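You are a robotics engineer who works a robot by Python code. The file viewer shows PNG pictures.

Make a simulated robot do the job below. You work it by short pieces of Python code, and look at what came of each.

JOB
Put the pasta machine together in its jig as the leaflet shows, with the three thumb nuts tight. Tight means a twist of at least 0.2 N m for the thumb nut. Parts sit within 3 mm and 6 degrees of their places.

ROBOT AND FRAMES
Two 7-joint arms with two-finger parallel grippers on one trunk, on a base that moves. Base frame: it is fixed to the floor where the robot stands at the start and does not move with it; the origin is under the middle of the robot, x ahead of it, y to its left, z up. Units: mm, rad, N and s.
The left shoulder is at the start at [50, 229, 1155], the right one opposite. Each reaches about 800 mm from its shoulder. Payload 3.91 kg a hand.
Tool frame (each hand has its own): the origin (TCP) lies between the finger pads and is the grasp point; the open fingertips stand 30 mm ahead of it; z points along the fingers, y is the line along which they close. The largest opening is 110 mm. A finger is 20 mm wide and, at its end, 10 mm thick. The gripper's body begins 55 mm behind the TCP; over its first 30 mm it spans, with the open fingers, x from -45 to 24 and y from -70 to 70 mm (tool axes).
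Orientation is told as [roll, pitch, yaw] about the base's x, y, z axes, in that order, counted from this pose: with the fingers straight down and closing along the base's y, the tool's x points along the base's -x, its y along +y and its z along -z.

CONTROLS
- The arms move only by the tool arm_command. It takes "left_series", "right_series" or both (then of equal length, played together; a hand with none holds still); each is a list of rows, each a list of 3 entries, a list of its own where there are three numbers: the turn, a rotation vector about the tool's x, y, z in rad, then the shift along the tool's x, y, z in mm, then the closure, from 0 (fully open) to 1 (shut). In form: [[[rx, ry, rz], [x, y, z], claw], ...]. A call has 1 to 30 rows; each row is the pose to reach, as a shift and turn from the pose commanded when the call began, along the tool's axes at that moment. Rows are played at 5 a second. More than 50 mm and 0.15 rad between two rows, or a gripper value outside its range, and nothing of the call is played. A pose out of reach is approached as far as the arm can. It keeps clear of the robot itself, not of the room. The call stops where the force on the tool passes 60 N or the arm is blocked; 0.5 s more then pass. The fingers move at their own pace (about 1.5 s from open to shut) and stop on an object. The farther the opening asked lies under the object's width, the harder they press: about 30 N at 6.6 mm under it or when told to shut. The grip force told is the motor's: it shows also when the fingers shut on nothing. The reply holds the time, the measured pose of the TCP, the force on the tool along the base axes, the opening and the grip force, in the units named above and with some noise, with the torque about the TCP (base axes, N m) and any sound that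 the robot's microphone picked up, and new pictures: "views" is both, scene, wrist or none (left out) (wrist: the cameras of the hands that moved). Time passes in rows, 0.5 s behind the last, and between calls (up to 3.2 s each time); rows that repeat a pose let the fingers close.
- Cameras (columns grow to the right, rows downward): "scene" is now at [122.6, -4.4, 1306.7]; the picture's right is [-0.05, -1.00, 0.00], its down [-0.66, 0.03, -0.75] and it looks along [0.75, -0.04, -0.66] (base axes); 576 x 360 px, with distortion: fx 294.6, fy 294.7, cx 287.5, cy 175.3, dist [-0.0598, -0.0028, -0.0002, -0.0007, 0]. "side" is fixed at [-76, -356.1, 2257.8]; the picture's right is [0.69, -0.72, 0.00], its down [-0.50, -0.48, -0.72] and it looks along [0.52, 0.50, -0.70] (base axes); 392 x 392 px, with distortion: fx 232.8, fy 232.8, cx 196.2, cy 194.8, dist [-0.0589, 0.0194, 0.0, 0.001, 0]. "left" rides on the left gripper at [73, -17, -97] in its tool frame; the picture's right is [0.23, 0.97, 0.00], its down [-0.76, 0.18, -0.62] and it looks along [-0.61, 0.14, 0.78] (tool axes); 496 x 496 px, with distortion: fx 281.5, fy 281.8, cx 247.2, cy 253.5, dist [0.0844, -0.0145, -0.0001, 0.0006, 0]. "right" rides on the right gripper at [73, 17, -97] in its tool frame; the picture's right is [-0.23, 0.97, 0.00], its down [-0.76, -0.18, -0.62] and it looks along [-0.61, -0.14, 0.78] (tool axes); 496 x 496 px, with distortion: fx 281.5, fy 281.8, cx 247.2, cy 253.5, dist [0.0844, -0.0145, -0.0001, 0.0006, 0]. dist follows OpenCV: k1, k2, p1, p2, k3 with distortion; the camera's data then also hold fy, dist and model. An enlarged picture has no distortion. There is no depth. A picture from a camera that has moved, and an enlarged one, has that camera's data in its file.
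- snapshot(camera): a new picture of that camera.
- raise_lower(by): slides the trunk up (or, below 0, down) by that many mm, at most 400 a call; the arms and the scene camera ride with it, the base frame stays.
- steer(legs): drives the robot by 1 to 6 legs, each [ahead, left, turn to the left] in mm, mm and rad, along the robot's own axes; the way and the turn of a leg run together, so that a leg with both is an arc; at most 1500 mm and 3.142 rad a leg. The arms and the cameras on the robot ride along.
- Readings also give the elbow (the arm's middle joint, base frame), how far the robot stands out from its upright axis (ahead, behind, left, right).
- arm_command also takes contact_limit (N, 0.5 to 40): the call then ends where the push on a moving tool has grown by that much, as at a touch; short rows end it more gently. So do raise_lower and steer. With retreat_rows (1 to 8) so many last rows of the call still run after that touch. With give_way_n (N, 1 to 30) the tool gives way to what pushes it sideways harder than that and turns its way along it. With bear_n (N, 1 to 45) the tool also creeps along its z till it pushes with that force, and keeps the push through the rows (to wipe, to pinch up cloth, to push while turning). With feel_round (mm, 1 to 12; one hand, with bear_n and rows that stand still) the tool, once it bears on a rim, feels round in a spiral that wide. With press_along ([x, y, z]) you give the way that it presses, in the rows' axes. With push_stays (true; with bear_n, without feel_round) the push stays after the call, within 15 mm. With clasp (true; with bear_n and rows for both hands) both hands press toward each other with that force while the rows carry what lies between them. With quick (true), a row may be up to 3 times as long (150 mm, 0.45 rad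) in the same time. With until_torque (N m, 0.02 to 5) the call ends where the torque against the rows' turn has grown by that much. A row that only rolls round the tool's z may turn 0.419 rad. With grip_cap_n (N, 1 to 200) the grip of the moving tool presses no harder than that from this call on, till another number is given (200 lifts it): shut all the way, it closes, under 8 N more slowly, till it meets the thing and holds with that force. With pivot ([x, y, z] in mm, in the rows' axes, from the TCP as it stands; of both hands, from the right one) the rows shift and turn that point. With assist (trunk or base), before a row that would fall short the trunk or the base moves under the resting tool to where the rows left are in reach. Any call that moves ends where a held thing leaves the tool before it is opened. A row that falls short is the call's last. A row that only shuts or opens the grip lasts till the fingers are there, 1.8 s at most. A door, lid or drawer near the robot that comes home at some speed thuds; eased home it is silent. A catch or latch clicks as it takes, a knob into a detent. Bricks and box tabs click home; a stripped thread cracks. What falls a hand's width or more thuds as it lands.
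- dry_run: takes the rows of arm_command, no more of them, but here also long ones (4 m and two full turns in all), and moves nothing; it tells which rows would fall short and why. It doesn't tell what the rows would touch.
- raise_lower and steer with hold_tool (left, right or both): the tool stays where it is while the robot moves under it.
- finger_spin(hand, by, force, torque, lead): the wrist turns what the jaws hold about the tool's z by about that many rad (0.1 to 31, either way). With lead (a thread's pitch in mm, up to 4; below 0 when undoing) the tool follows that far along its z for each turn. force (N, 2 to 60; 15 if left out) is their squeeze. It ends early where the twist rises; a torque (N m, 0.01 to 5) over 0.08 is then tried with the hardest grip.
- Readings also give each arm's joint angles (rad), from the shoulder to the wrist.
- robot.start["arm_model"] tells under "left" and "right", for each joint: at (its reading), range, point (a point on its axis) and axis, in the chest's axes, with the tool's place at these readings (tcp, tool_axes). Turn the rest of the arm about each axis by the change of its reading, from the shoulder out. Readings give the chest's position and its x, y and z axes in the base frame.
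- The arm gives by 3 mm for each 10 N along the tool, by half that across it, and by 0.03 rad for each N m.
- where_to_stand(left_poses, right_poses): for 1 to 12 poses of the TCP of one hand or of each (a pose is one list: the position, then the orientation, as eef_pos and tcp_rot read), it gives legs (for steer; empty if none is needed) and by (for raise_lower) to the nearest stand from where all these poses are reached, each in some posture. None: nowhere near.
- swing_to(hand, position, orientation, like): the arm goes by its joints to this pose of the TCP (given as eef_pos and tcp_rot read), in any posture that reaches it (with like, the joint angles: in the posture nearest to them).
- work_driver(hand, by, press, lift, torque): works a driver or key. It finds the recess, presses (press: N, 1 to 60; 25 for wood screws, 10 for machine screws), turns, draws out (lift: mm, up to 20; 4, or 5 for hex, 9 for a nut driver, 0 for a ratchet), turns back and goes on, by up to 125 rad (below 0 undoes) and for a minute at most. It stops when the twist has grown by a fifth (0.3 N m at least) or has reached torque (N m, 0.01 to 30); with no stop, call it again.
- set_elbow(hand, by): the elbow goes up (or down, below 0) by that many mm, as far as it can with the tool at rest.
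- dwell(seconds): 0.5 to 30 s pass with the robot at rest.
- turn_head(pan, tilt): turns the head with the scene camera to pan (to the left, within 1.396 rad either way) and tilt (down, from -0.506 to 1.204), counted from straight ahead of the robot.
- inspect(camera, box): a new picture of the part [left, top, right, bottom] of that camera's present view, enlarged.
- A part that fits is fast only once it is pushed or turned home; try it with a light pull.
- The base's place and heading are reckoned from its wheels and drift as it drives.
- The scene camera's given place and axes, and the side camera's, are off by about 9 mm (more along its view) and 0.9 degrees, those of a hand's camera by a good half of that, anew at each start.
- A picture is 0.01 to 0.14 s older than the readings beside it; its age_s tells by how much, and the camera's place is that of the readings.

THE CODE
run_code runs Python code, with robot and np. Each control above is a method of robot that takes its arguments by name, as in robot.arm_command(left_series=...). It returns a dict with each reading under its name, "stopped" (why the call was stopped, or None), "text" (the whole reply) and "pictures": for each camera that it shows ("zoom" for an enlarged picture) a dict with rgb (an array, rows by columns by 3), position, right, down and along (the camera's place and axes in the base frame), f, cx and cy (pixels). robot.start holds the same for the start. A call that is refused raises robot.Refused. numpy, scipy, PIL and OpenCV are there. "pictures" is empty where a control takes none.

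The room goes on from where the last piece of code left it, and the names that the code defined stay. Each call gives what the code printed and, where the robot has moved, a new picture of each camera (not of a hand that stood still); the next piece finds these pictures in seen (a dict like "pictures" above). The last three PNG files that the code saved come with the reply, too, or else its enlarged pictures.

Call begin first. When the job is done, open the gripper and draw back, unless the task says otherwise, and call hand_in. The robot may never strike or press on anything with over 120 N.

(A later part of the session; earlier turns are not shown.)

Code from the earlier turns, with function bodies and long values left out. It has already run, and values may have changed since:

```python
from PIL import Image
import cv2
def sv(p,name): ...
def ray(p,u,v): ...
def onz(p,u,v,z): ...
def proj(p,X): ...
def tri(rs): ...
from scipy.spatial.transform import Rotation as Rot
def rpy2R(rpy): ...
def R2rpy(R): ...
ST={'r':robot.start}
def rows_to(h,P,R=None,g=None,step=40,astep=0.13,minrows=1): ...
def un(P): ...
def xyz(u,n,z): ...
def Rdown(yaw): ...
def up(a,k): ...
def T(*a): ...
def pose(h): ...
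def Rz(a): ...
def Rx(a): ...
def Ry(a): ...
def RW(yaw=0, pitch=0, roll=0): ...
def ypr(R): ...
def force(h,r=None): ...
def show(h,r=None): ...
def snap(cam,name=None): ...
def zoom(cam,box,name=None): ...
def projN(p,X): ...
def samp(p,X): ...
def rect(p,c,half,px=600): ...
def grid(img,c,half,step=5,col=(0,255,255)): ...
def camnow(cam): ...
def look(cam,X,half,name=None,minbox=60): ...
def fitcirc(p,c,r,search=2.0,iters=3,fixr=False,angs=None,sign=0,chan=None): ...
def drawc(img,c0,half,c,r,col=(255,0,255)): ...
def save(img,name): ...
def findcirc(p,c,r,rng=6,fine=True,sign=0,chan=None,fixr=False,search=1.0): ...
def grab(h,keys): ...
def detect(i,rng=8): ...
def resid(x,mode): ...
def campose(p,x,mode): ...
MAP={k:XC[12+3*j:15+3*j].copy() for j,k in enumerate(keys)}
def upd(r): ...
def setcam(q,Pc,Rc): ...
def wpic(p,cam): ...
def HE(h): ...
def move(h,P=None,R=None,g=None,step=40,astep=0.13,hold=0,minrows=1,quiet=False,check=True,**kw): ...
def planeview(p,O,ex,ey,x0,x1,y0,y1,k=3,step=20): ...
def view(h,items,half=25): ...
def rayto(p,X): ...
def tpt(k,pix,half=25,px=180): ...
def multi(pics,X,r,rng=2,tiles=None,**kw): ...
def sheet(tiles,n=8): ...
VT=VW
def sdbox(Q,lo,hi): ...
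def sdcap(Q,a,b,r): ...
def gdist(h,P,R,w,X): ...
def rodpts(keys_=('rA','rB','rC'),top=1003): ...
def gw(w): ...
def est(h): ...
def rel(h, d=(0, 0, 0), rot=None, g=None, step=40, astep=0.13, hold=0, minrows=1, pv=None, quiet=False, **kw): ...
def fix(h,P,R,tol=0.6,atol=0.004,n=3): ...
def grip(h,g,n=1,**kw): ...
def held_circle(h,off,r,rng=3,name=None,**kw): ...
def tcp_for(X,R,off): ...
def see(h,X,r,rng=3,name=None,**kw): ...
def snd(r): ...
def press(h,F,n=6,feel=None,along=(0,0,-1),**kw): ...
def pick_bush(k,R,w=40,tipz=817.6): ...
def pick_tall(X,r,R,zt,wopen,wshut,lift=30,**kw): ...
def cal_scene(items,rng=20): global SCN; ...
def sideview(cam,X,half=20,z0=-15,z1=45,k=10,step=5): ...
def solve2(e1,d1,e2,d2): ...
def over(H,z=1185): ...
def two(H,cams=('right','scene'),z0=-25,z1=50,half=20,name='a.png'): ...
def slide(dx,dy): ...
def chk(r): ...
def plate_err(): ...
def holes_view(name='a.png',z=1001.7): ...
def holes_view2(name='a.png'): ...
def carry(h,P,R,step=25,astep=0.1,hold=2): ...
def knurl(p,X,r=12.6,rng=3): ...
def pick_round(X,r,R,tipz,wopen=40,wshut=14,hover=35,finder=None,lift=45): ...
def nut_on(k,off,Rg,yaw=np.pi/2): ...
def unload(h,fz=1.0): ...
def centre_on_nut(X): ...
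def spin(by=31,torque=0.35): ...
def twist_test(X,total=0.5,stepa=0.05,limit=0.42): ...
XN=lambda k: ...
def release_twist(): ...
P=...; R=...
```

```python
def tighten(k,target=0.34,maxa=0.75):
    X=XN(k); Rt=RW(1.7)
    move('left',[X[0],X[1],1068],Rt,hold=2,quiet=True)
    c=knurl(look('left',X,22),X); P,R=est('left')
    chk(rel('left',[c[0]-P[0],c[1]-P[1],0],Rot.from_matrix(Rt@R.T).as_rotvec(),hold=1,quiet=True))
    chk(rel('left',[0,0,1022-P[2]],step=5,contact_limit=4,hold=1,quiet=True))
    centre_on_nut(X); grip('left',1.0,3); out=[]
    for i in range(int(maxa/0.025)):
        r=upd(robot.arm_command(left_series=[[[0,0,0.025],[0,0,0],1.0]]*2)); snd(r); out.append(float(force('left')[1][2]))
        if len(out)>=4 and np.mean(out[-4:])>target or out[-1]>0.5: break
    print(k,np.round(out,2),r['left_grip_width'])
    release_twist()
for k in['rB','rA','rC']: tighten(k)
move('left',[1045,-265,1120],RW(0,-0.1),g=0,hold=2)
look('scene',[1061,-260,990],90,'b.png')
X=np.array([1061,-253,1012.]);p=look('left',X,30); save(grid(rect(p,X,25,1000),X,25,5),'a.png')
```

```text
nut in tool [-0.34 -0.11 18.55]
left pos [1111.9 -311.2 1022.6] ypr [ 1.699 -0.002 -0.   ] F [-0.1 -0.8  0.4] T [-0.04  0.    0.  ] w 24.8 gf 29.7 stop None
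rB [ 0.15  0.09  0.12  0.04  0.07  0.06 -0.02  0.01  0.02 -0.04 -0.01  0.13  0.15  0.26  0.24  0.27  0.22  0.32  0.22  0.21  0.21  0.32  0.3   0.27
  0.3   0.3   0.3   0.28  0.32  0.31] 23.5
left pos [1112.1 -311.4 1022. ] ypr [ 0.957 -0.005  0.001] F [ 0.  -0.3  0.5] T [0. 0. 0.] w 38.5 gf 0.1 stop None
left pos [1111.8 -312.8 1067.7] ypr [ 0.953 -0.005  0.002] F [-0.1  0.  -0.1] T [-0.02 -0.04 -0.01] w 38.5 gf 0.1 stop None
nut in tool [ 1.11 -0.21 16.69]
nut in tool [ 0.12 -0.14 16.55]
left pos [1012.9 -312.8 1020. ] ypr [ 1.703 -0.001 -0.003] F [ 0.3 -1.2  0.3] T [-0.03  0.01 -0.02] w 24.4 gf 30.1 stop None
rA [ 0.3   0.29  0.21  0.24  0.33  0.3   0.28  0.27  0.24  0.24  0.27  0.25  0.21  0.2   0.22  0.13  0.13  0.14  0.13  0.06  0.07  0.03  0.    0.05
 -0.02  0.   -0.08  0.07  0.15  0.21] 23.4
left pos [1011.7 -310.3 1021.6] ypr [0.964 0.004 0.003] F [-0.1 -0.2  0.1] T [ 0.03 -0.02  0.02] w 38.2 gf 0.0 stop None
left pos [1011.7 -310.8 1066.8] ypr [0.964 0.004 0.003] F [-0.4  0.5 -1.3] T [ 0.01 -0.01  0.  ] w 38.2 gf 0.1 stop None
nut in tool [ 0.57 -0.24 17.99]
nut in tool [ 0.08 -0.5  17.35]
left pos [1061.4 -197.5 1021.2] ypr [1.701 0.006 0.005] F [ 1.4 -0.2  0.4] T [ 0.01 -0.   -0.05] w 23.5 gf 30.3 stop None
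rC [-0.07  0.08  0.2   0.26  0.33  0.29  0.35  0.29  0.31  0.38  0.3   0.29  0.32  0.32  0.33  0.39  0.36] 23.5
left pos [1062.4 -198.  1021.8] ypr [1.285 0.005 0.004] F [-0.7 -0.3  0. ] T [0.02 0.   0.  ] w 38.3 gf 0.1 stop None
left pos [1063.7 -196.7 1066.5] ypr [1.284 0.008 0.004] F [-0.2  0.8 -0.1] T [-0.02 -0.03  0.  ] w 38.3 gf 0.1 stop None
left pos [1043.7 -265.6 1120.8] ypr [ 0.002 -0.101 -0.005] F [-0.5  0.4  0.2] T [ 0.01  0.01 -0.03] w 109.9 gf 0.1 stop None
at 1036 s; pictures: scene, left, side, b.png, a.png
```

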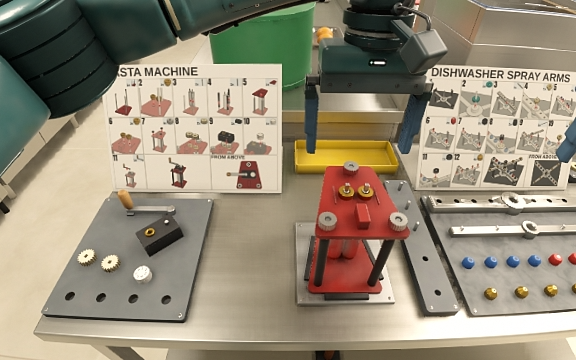

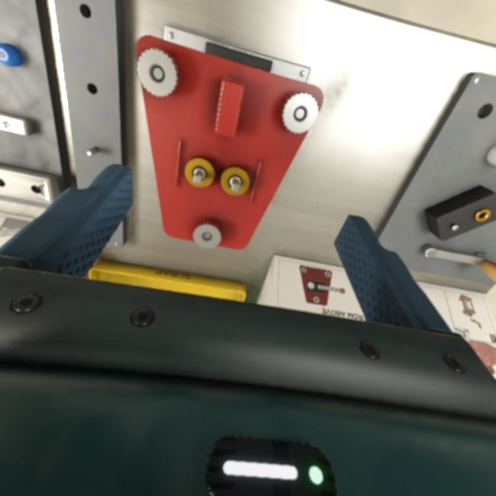

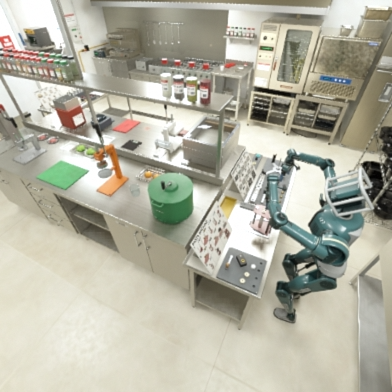

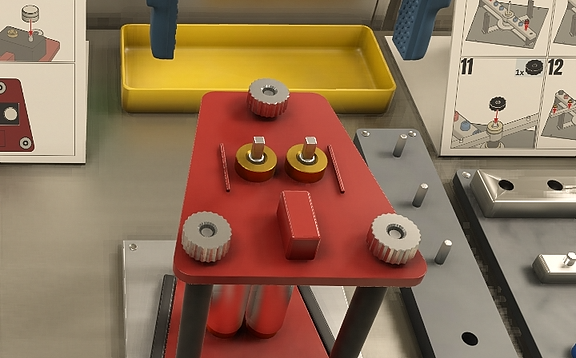

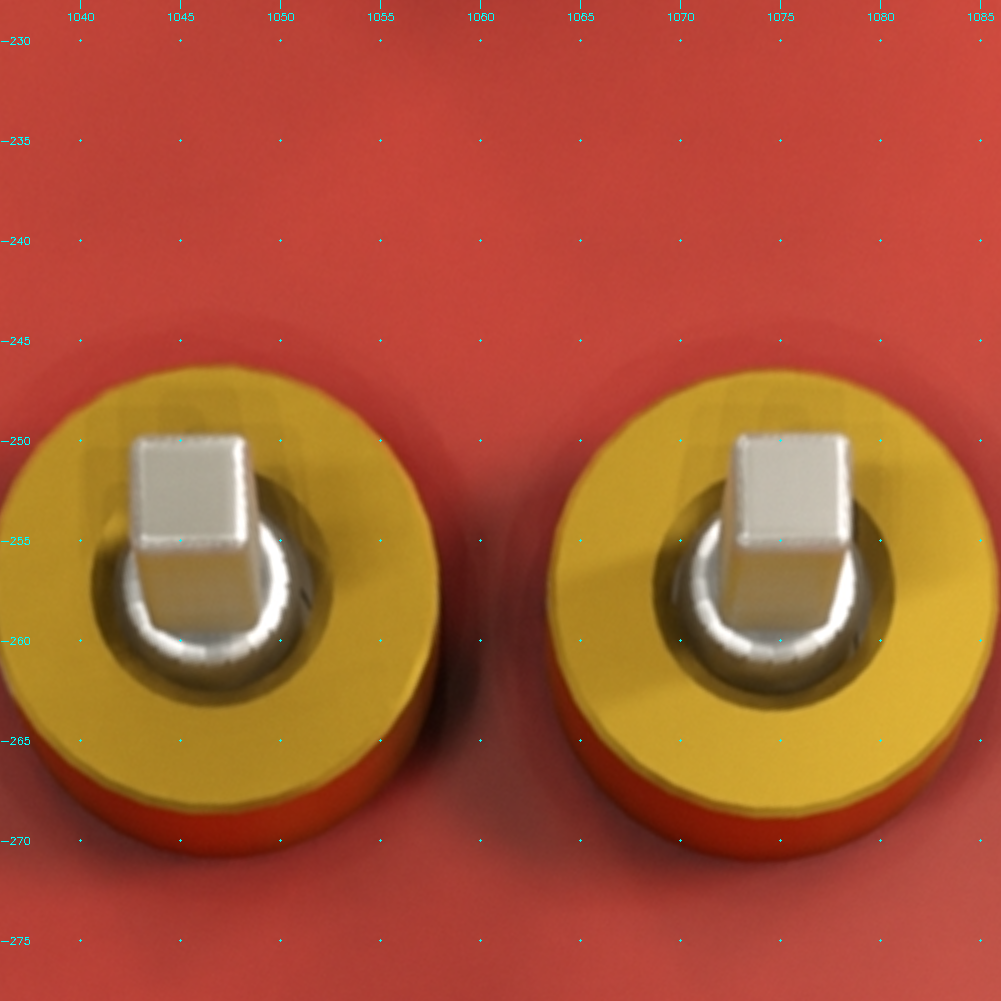

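```python
def knurl_phase(p,c,R):
    # angular pattern of the nut's rim, on the side away from the camera
    a0=np.arctan2(-R[1,0],-R[0,0]); a=a0+np.linspace(-0.78,0.78,240)
    rr_=np.arange(11.0,14.2,0.03)
    X=np.stack([c[0]+np.cos(a)[:,None]*rr_,c[1]+np.sin(a)[:,None]*rr_,np.full((len(a),len(rr_)),c[2])],-1)
    im=samp(p,X).astype(np.float32)
    from scipy.ndimage import gaussian_filter1d as gf
    e=rr_[np.linalg.norm(gf(im,2,axis=1,order=1,mode='nearest'),axis=2).argmax(1)]
    e=e-np.polyval(np.polyfit(a-a0,e,2),a-a0); e=np.clip(e,-0.5,0.5)
    z=(e*np.exp(1j*24*a)).mean(); return np.angle(z)/24,abs(z)
def tracked(k,n=16,yaw=1.7):
    X=XN(k); Rt=RW(yaw)
    move('left',[X[0],X[1],1068],Rt,g=gw(38),hold=2,quiet=True)
    c=knurl(look('left',X,22),X); P,R=est('left')
    chk(rel('left',[c[0]-P[0],c[1]-P[1],0],Rot.from_matrix(Rt@R.T).as_rotvec(),hold=1,quiet=True))
    chk(rel('left',[0,0,1022-P[2]],step=5,contact_limit=4,hold=1,quiet=True))
    centre_on_nut(X); grip('left',1.0,3); tl=[]; res=[]
    for i in range(n):
        if i: r=upd(robot.arm_command(left_series=[[[0,0,0.025],[0,0,0],1.0]]*2)); snd(r)
        p=look('left',X,20); c=knurl(p,X); P,R=est('left'); ph,am=knurl_phase(p,c,R)
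        res.append((ypr(R)[0],ph,am,force('left')[1][2],ST['r']['left_grip_width']))
        tl.append(rect(p,c,15,200))
        if len(res)>3 and np.mean([x[3] for x in res[-3:]])>0.38: break
    res=np.array(res); res[:,1]=np.unwrap(res[:,1]*24)/24; res[:,:2]-=res[0,:2]; print(k,'hand turn, nut turn, amp, twist, opening'); print(res.round(3))
    save(sheet(tl,6),k+'.png'); release_twist()
tracked('rA',18); tracked('rB',18)
```

```text
nut in tool [ 0.72 -0.28 17.67]
nut in tool [-1.29 -0.17 18.9 ]
nut in tool [-0.25 -0.26 18.74]
left pos [1012.  -311.1 1023.1] ypr [ 1.699 -0.005  0.002] F [-0.9 -1.1  0.3] T [-0.04  0.    0.03] w 23.1 gf 30.0 stop None
rA hand turn, nut turn, amp, twist, opening
[[ 0.     0.     0.147  0.03  23.1  ]
 [-0.013 -0.015  0.147  0.28  23.1  ]
 [-0.042 -0.036  0.147  0.27  23.1  ]
 [-0.061 -0.059  0.149  0.34  23.1  ]
 [-0.09  -0.107  0.138  0.36  23.1  ]
 [-0.117 -0.15   0.155  0.32  23.1  ]
 [-0.137 -0.159  0.149  0.36  23.1  ]
 [-0.163 -0.196  0.147  0.31  23.1  ]
 [-0.19  -0.213  0.148  0.35  23.1  ]
 [-0.216 -0.242  0.14   0.34  23.1  ]
 [-0.24  -0.264  0.147  0.42  23.1  ]
 [-0.266 -0.308  0.144  0.36  23.2  ]
 [-0.292 -0.333  0.144  0.39  23.2  ]]
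left pos [1012.  -311.4 1023.1] ypr [ 1.404 -0.005  0.001] F [ 0.1  0.6 -0.3] T [ 0.03 -0.03 -0.01] w 38.6 gf 0.1 stop None
left pos [1011.8 -311.6 1067.3] ypr [ 1.404 -0.005 -0.001] F [ 0.2 -0.2  0.1] T [-0.02  0.02  0.  ] w 38.6 gf 0.0 stop None
nut in tool [-0.73  0.77 17.59]
nut in tool [-0.95 -0.44 17.84]
nut in tool [ 0.58 -0.25 17.22]
left pos [1111.7 -311.7 1021.3] ypr [ 1.697 -0.003  0.002] F [ 0.2 -0.1 -0.1] T [ 0.01 -0.01  0.09] w 23.5 gf 30.0 stop None
rB hand turn, nut turn, amp, twist, opening
[[ 0.     0.     0.149  0.09  23.5  ]
 [-0.015 -0.017  0.147  0.33  23.5  ]
 [-0.041 -0.058  0.142  0.28  23.5  ]
 [-0.06  -0.084  0.146  0.34  23.5  ]
 [-0.09  -0.134  0.145  0.26  23.5  ]
 [-0.11  -0.154  0.145  0.38  23.5  ]
 [-0.138 -0.169  0.148  0.3   23.5  ]
 [-0.167 -0.212  0.151  0.34  23.5  ]
 [-0.185 -0.232  0.141  0.39  23.5  ]
 [-0.212 -0.267  0.145  0.29  23.5  ]
 [-0.24  -0.286  0.144  0.34  23.5  ]
 [-0.258 -0.306  0.144  0.39  23.5  ]
 [-0.287 -0.327  0.146  0.33  23.5  ]
 [-0.315 -0.361  0.145  0.32  23.5  ]
 [-0.334 -0.38   0.145  0.43  23.5  ]
 [-0.363 -0.399  0.145  0.37  23.5  ]
 [-0.387 -0.424  0.146  0.38  23.5  ]]
left pos [1111.6 -311.2 1020.3] ypr [ 1.309 -0.005  0.   ] F [-0.  -0.1 -0.6] T [0.   0.01 0.01] w 38.4 gf 0.0 stop None
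left pos [1113.5 -312.1 1066.7] ypr [ 1.306 -0.004  0.001] F [ 0.1 -0.3  0.1] T [-0.    0.02  0.01] w 38.4 gf 0.1 stop None
at 1075 s; pictures: scene, left, side, rA.png, rB.png
```

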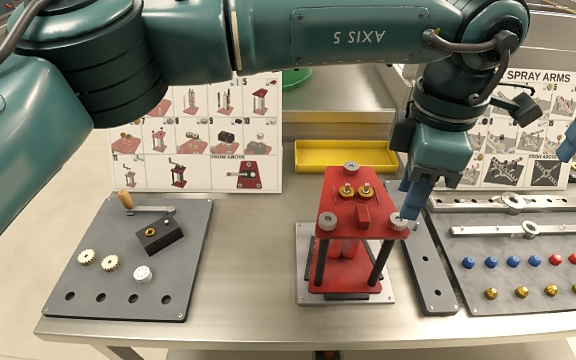

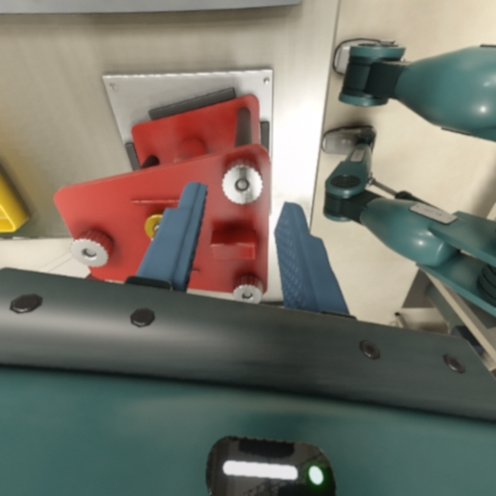

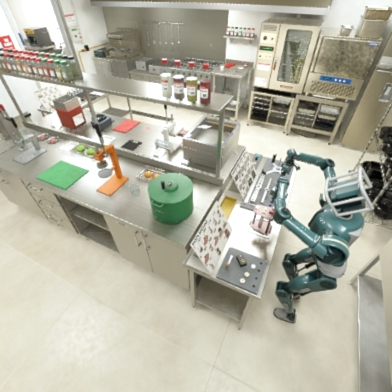

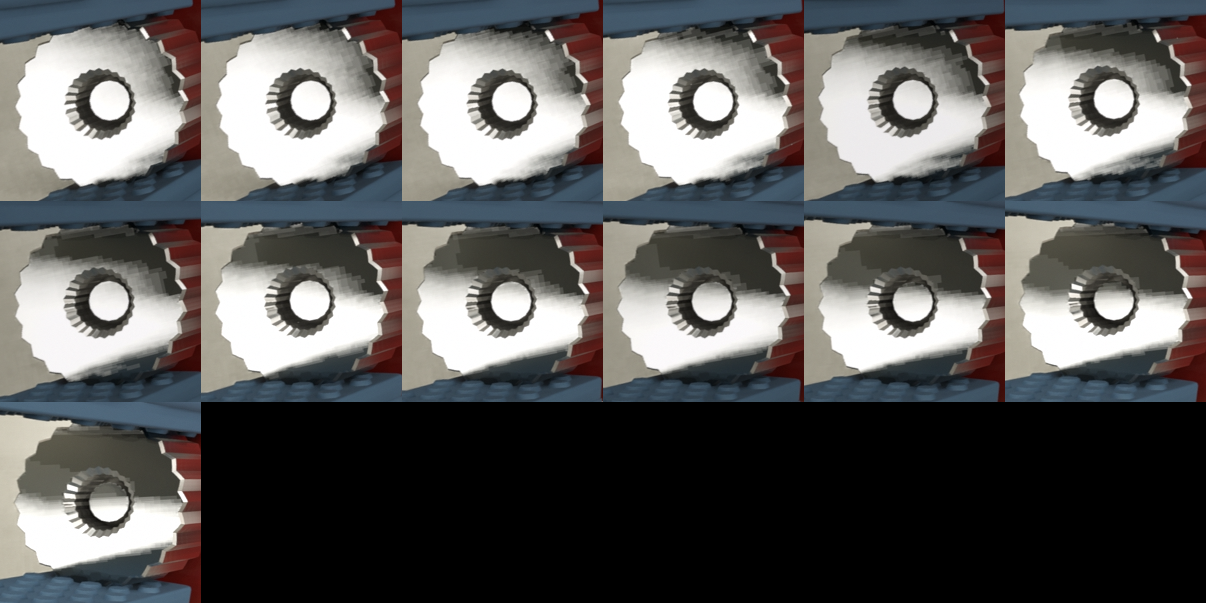

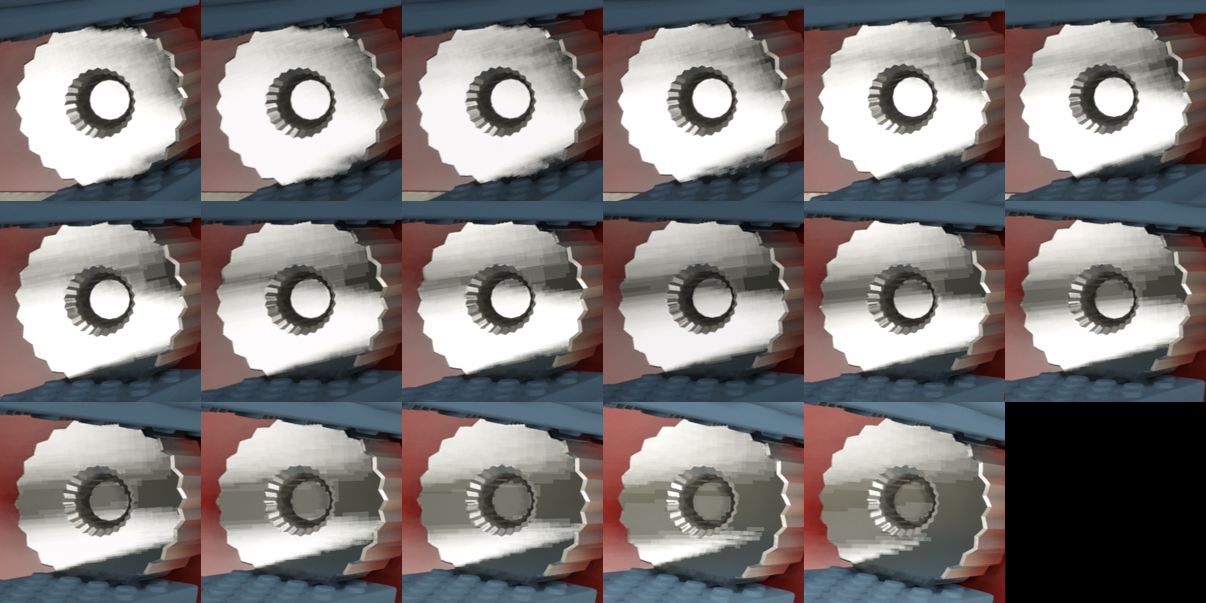

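```python
move('left',[800,-280,1100],RW(0.3,0.3),g=0)
move('left',[720,-230,1070],RW(0,0.55),hold=2)
p=camnow('left'); ps=camnow('scene'); sv(p,'a.png')
```

```text
left pos [ 798.6 -282.2 1099.7] ypr [ 0.298  0.303 -0.005] F [-0.   0.2  0.9] T [ 0.05 -0.02 -0.01] w 110.1 gf 0.0 stop None
left pos [ 721.3 -228.4 1070.6] ypr [0.005 0.545 0.004] F [-0.1  0.1  0.3] T [ 0.02 -0.02  0.05] w 110.1 gf 0.0 stop None
at 1078 s; pictures: scene, left, side, a.png
```

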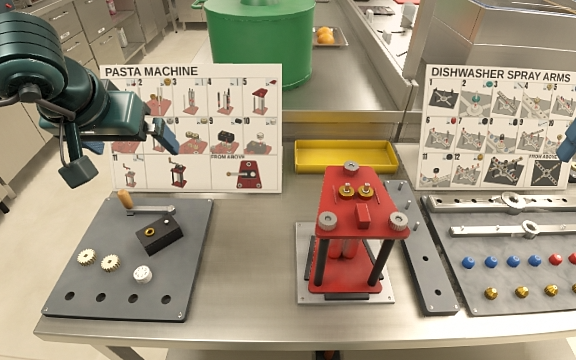

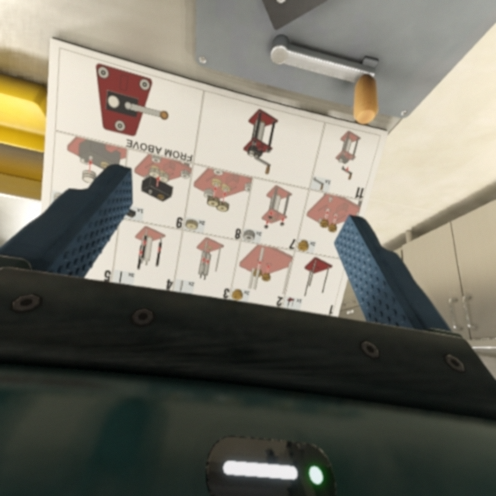

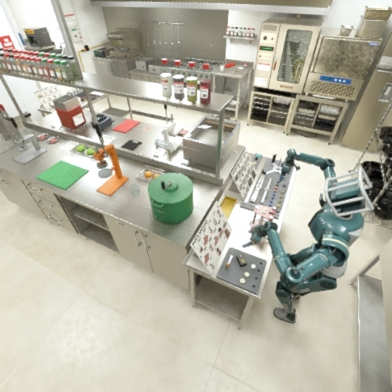

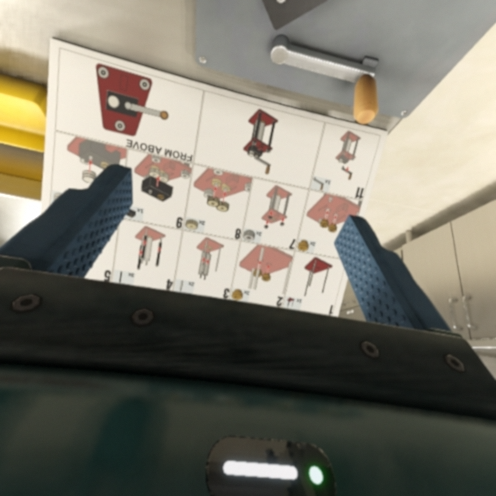

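```python
for b,n in [([180,158,262,240],'a.png'),([122,145,204,227],'b.png'),([298,120,380,202],'c.png')]:
    z=zoom('left',b); save(up(z['rgb'][::-1,::-1].copy(),2),n)
```

```text
at 1078 s; pictures: a.png, b.png, c.png
```

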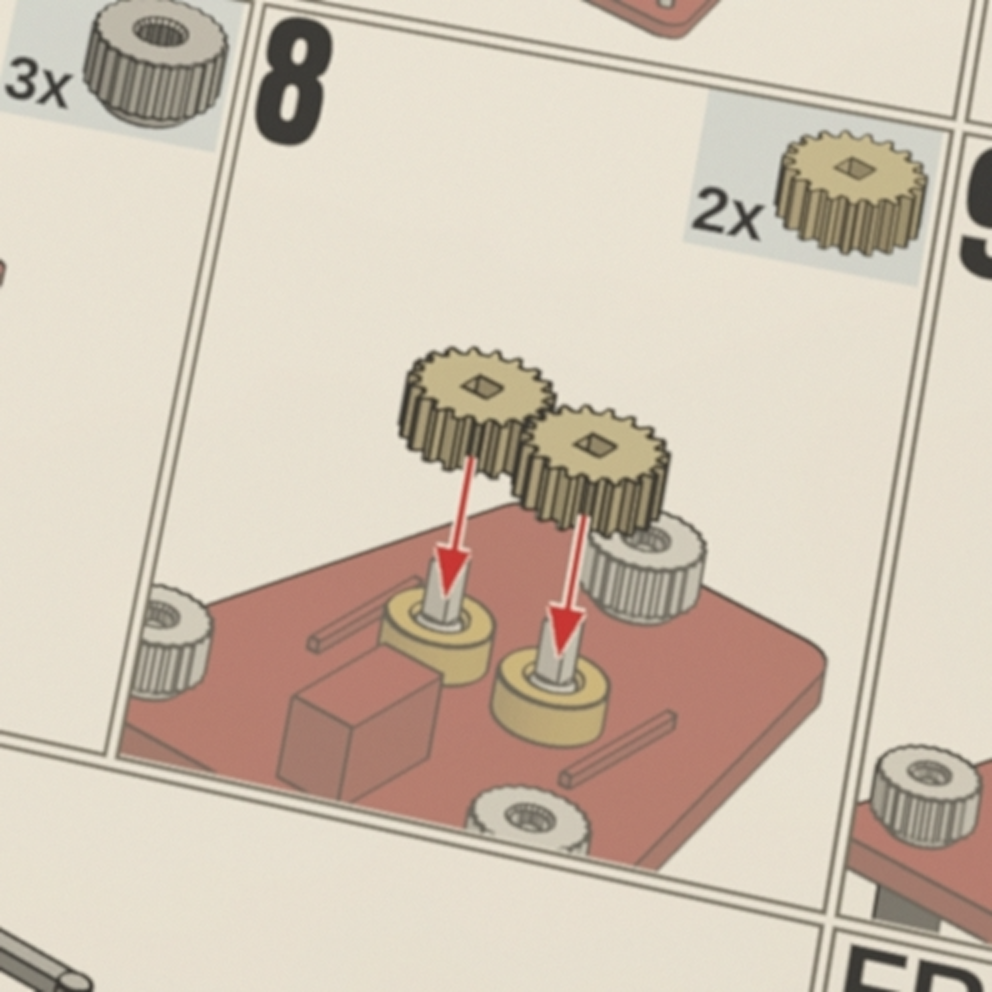

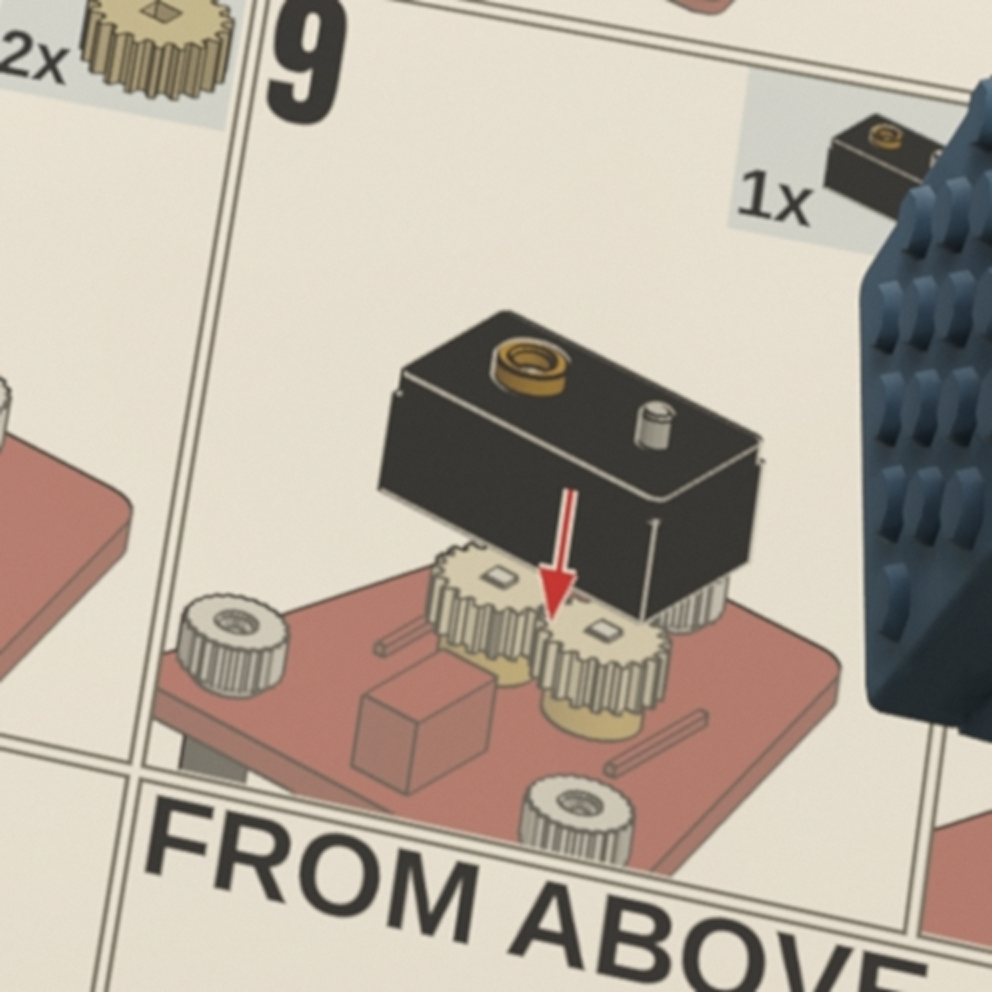

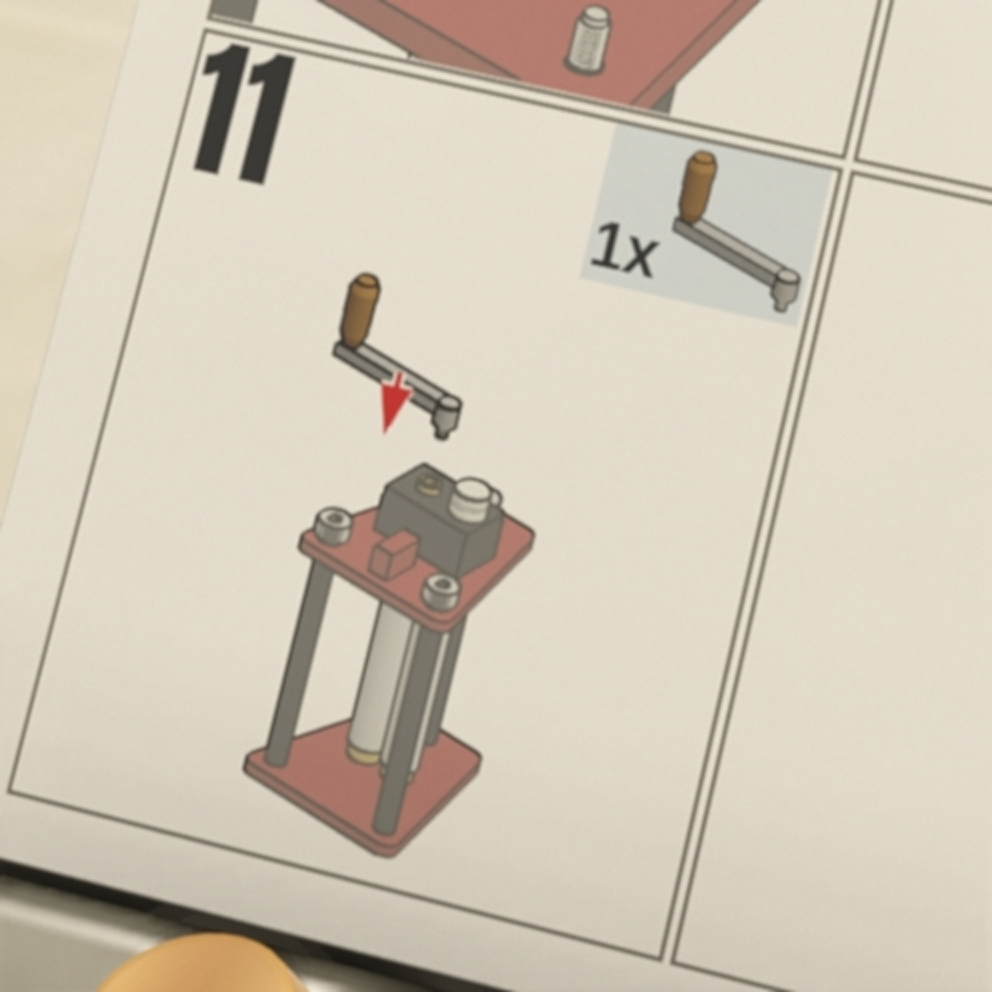

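```python
im=np.array(Image.open('a.png').convert('RGB'))
eu=np.array([114,59])/30.; en=np.array([110,-63])/38.
out=[]
for c in[(481.5,386.5),(595.5,445.5)]:
    s=np.linspace(-20,20,601); uu,nn=np.meshgrid(s,-s)
    mx=(c[0]+uu*eu[0]+nn*en[0]).astype(np.float32); my=(c[1]+uu*eu[1]+nn*en[1]).astype(np.float32)
    t=cv2.remap(im,mx,my,cv2.INTER_CUBIC)
    for k in range(19):
        a=k*2*np.pi/19; cv2.circle(t,(int(300+15*15.3*np.cos(a)),int(300-15*15.3*np.sin(a))),3,(255,0,0),-1)
    out.append(t)
save(np.hstack(out),'d.png')
```

```text
at 1078 s; pictures: d.png
```

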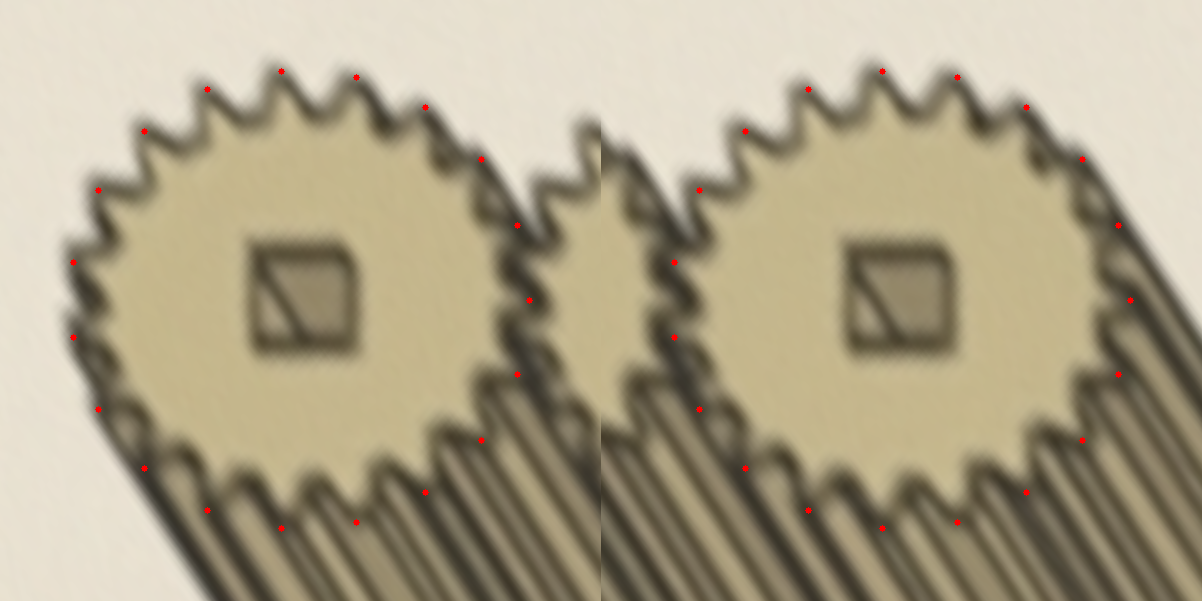

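```python
from scipy.optimize import minimize
from scipy.ndimage import map_coordinates
def poly_samples(V,ds=0.25,closed=True):
    V=np.array(V,float); pts=[];ns=[]
    for i in range(len(V) if closed else len(V)-1):
        a,b=V[i],V[(i+1)%len(V)]; L=np.linalg.norm(b-a); n=max(1,int(L/ds)); t=(b-a)/L
        for s in (np.arange(n)+0.5)/n: pts.append(a+(b-a)*s); ns.append([t[1],-t[0]])
    return np.array(pts),np.array(ns)
def sq(s,t=None):
    t=t or s; return poly_samples([[s/2,-t/2],[s/2,t/2],[-s/2,t/2],[-s/2,-t/2]])
def gear_model():
    V=[]
    for k in range(19):
        a=k*2*np.pi/19
        for r,w in[(13.7,-1.45),(16.2,-0.75),(16.2,0.75),(13.7,1.45)]: V.append([r*np.cos(a)-w*np.sin(a),r*np.sin(a)+w*np.cos(a)])
    p,n=poly_samples(V,0.4); p2,n2=sq(6.7); return np.r_[p,p2,p2],np.r_[n,-n2,-n2]
GEAR=gear_model()
def fitshape(p,X,model,th0,rng=2.5,arng=0.12,sign=-1,tile=None,scale=False):
    pts,ns=model; half=np.abs(pts).max()*1.2+rng+2; k=12; px=int(2*half*k)//2*2; k=px/(2*half)
    img=rect(p,X,half,px); g0=img.astype(np.float32).mean(2)
    def field(s):
        g=cv2.GaussianBlur(g0,(0,0),s); gy,gx=np.gradient(g); m=np.hypot(gx,gy)+1e-6; w=np.sqrt(m)/m; return gx*w,-gy*w
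    def score(x,F):
        c,s=np.cos(x[2]),np.sin(x[2]); M=np.array([[c,-s],[s,c]]); q=pts@M.T*(x[3] if len(x)>3 else 1)+x[:2]; n=ns@M.T
        co=[(half-q[:,1])*k,(half+q[:,0])*k]; v=map_coordinates(F[0],co,order=1)*n[:,0]+map_coordinates(F[1],co,order=1)*n[:,1]
        return -(np.abs(v) if sign==0 else sign*v).mean()
    F=field(4); best=min(([x,y,t] for x in np.arange(-rng,rng+.01,0.4) for y in np.arange(-rng,rng+.01,0.4) for t in th0+np.arange(-arng,arng+1e-3,0.03)),key=lambda x:score(np.array(x),F))
    F=field(1.5); x0=np.array(best+([1.0] if scale else [])); n=len(x0)
    s=minimize(score,x0,args=(F,),method='Nelder-Mead',options=dict(initial_simplex=np.vstack([x0,x0+np.diag([0.3,0.3,0.02,0.01][:n])]),xatol=1e-3))
    x=s.x
    if tile is not None:
        c,s_=np.cos(x[2]),np.sin(x[2]); q=pts@np.array([[c,-s_],[s_,c]]).T*(x[3] if scale else 1)+x[:2]; img=img.copy()
        for a in q: cv2.circle(img,(int(round((half+a[0])*k)),int(round((half-a[1])*k))),0,(255,0,0),-1)
        tile.append(cv2.resize(img,(500,500)))
    return (np.array([X[0]+x[0],X[1]+x[1],X[2]]),x[2],-s.fun)+((x[3],) if scale else ())
tl=[];GD={}
for k,th in[('g1',-18.5),('g2',83.5)]:
    rs=[];ths=[]
    for i in(0,2,3):
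        c,t,s,sc_=fitshape(VT[i][k],np.array([*({'g1':(561,-273.3),'g2':(615,-284.7)}[k]),827.8]),GEAR,np.radians(th),tile=tl,scale=True); rs.append(rayto(VT[i][k],c)); ths.append(t); print(c,np.degrees(t),s,sc_)
    MAP[k]=np.mean([r_[0]+r_[1]*(827.8-r_[0][2])/r_[1][2] for r_ in rs],0); GD[k]=np.mean(ths); print(tri(rs))
save(sheet(tl,3),'a.png')
```

```text
[ 560.91  -272.183  827.8  ] -19.057752733909478 4.542743286939873 1.001391398944139
[ 561.11  -273.369  827.8  ] -19.08468944941468 4.798068925178928 0.9963201176521136
[ 560.479 -273.599  827.8  ] -19.06703729666502 4.646971560883044 0.9950317977612305
(array([ 561.498, -273.586,  830.274]), [0.678693799457236, 0.5700814005205351, 0.11172148230300304])
[ 615.451 -283.491  827.8  ] 83.3778355634687 4.9930996015100115 1.0012087464766668
[ 615.42  -284.658  827.8  ] 83.37405801015238 5.121656115459489 0.9960178724079042
[ 614.73 -284.83  827.8 ] 83.40380343523503 4.874424669725854 0.9953009491796196
(array([ 615.357, -284.769,  830.366]), [0.6558990544172436, 0.5993980038221546, 0.08996176899927083])
at 1078 s; pictures: a.png
```

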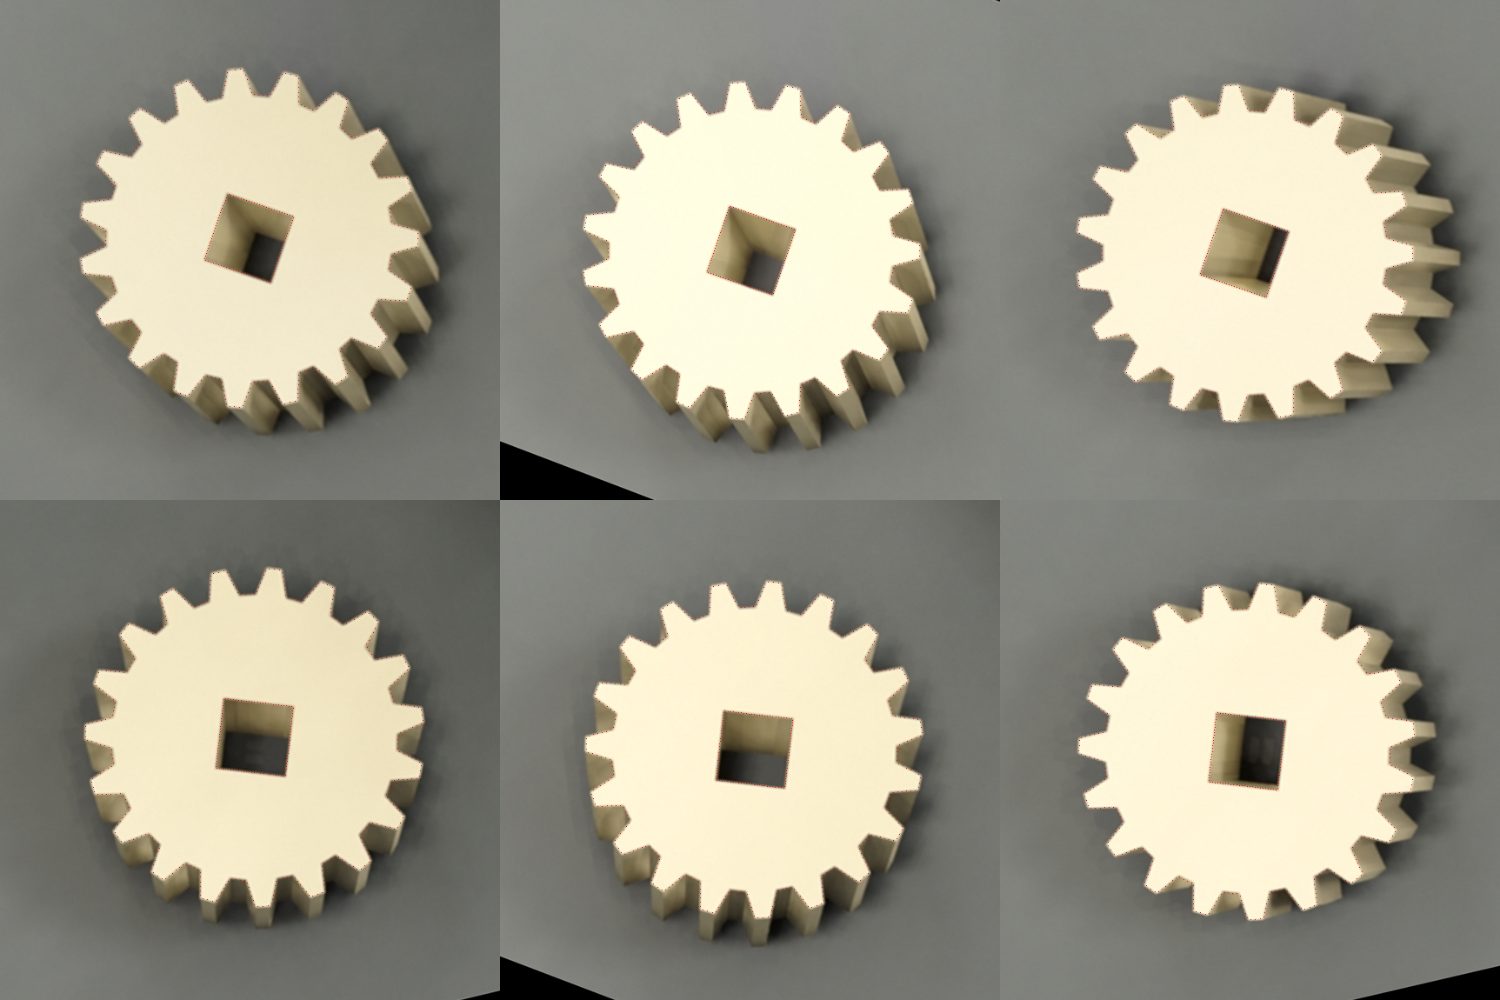

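```python
def pick_gear(k):
    th=GD[k]; Rt=RW(th+np.pi/2)
    def finder(p,X):
        a=ypr(est('left')[1])[0]-np.pi/2; c,t,s=fitshape(p,np.array(X,float),GEAR,a); finder.t=t-a; return c
    move('left',[640,-300,1020],RW(min(th+np.pi/2,1.6)))
    o,Rg=pick_round(MAP[k],16.2,Rt,818.0,wopen=44,wshut=22,finder=finder); print('angle in hand',finder.t)
    return o,Rg,finder.t
SQ=sq(5.7)
def held_gear(o,tl=None):
    P,R=est('left'); X=P+R@o; c,t,s,sc_=fitshape(look('left',X,24),X,GEAR,ypr(R)[0]-np.pi/2,rng=1.6,tile=tl,scale=True); return c,t,sc_
def square(X,tl=None):
    X=np.array(X,float); c,t,s=fitshape(look('left',X,10),X,sq(5.0),0.01,rng=2.4,arng=0.06,sign=0,tile=tl); return c,t
og,Rg,tg=pick_gear('g1')
chk(rel('left',[0,0,1090-pose('left')[0][2]],step=25))
Rt=Rz(np.pi/2+0.01-tg-ypr(Rg)[0])@Rg
QR=np.array([1077.0,-252.3,1011.5]);QL=np.array([1047.0,-252.6,1011.5])
carry('left',[QR[0],QR[1],1090],Rt)
P,R=est('left'); chk(rel('left',np.array([QR[0]-14,QR[1],1032])-(P+Rt@og),Rot.from_matrix(Rt@R.T).as_rotvec(),step=8,hold=2))
tl=[]; print(held_gear(og,tl)); print(square(QR,tl)); save(sheet(tl,2),'b.png'); print(ypr(est('left')[1]),ypr(Rg))
```

```text
left pos [ 637.4 -298.6 1019. ] ypr [ 1.237 -0.001 -0.007] F [-0.2 -0.  -0.6] T [ 0.01 -0.01  0.  ] w 110.1 gf 0.0 stop None
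left pos [ 563.6 -276.   979.8] ypr [1.237 0.002 0.007] F [ 0.3 -0.2 -0.5] T [-0.01 -0.03 -0.02] w 43.8 gf 0.0 stop None
left pos [ 558.9 -270.6  882. ] ypr [1.238 0.004 0.   ] F [ 0.2 -0.7 -0.2] T [-0.03 -0.01  0.01] w 43.8 gf 0.1 stop None
seen [ 560.6 -271.   827.8]
left pos [ 559.8 -272.5  847.4] ypr [ 1.24  -0.006 -0.004] F [-0.4  0.6 -0.5] T [-0.04 -0.01  0.01] w 43.8 gf 0.1 stop None
rel [  0.61  -0.14 -20.22] [ 1.239 -0.005 -0.004]
left pos [ 559.8 -272.4  847.3] ypr [ 1.24  -0.006 -0.004] F [-0.4 -0.3  0.1] T [ 0.01 -0.04 -0.01] w 27.6 gf 23.4 stop None
off [ 0.58 -0.34 20.16] [ 1.239 -0.005 -0.004]
left pos [ 560.6 -271.3  859.6] ypr [ 1.24  -0.006 -0.004] F [ 0.3 -0.7  0.2] T [ 0.02  0.   -0.03] w 27.6 gf 23.5 stop None
left pos [ 560.4 -272.2  892.9] ypr [ 1.24  -0.006 -0.004] F [0.4 0.5 0.5] T [-0.02 -0.    0.01] w 27.6 gf 23.5 stop None
held [ 0.55 -0.29 20.16]
angle in hand 0.0016268463879851591
left pos [ 562.7 -270.9 1089.7] ypr [ 1.24  -0.006 -0.004] F [ 0.2  1.  -0.1] T [-0.01 -0.01 -0.02] w 27.6 gf 23.7 stop None
left pos [1076.6 -254.4 1088.8] ypr [ 1.577 -0.002 -0.001] F [-0.5  0.2 -0.5] T [ 0.02  0.04 -0.01] w 27.6 gf 23.2 stop None
left pos [1062.4 -252.4 1051.1] ypr [ 1.577 -0.002 -0.001] F [ 0.2  0.3 -0.1] T [-0.    0.03  0.01] w 27.6 gf 23.8 stop None
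(array([1062.143, -252.549, 1031.472]), np.float64(0.00498980681603111), np.float64(1.0020460438650611))
(array([1075.648, -251.943, 1011.5  ]), np.float64(0.021299836459420962))
[ 1.577 -0.002 -0.001] [ 1.239 -0.005 -0.004]
at 1097 s; pictures: scene, left, side, a.png, b.png
```

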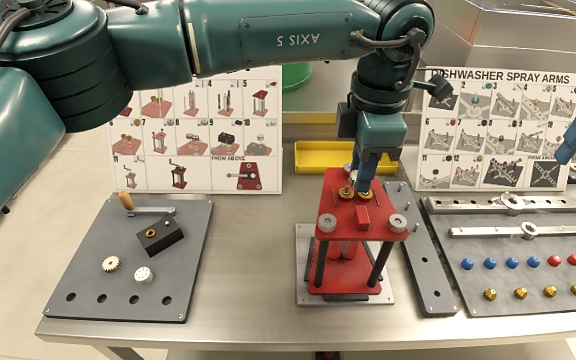

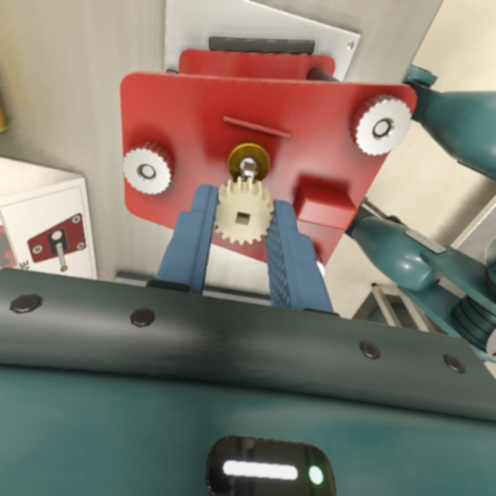

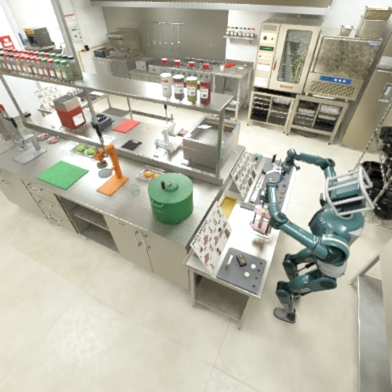

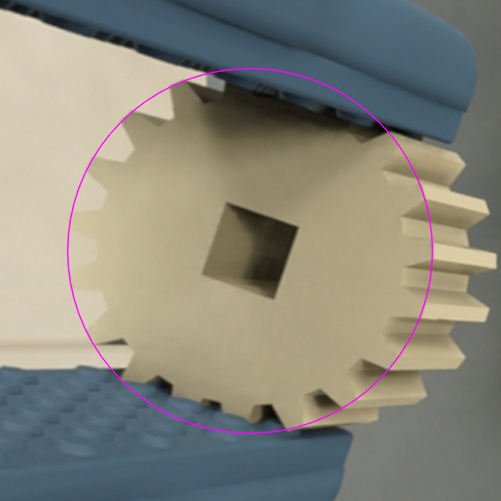

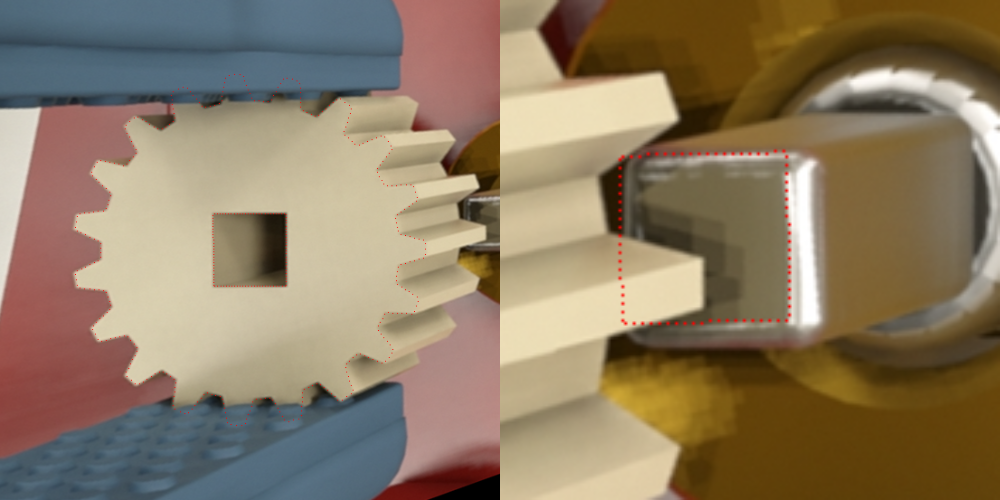

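```python
chk(rel('left',[13.9,0.45,-3],[0,0,0.01],step=3,hold=2))
r=rel('left',[0,0,-22],step=1.0,contact_limit=4); snd(r)
print(held_gear(og))
look('left',QR,22,'a.png')
```

```text
left pos [1075.  -249.9 1049.1] ypr [ 1.587  0.    -0.008] F [ 0.8 -0.1 -0.6] T [0.   0.01 0.  ] w 27.6 gf 23.5 stop None
left pos [1074.8 -252.2 1030.4] ypr [ 1.587  0.    -0.008] F [ 0.7 -0.3  0.6] T [-0.03  0.01  0.01] w 27.6 gf 23.9 stop stopped in row 22 (left hand): the force on the tool changed by as much as was asked; the commanded pose now lies on the row's line, as far along as the tool got
  > stopped in row 22 (left hand): the force on the tool changed by as much as was asked; the commanded pose now lies on the row's line, as far along as the tool got
(array([1075.344, -251.754, 1010.464]), np.float64(0.017416884812444834), np.float64(1.004544684745388))
at 1104 s; pictures: scene, left, side, a.png
```

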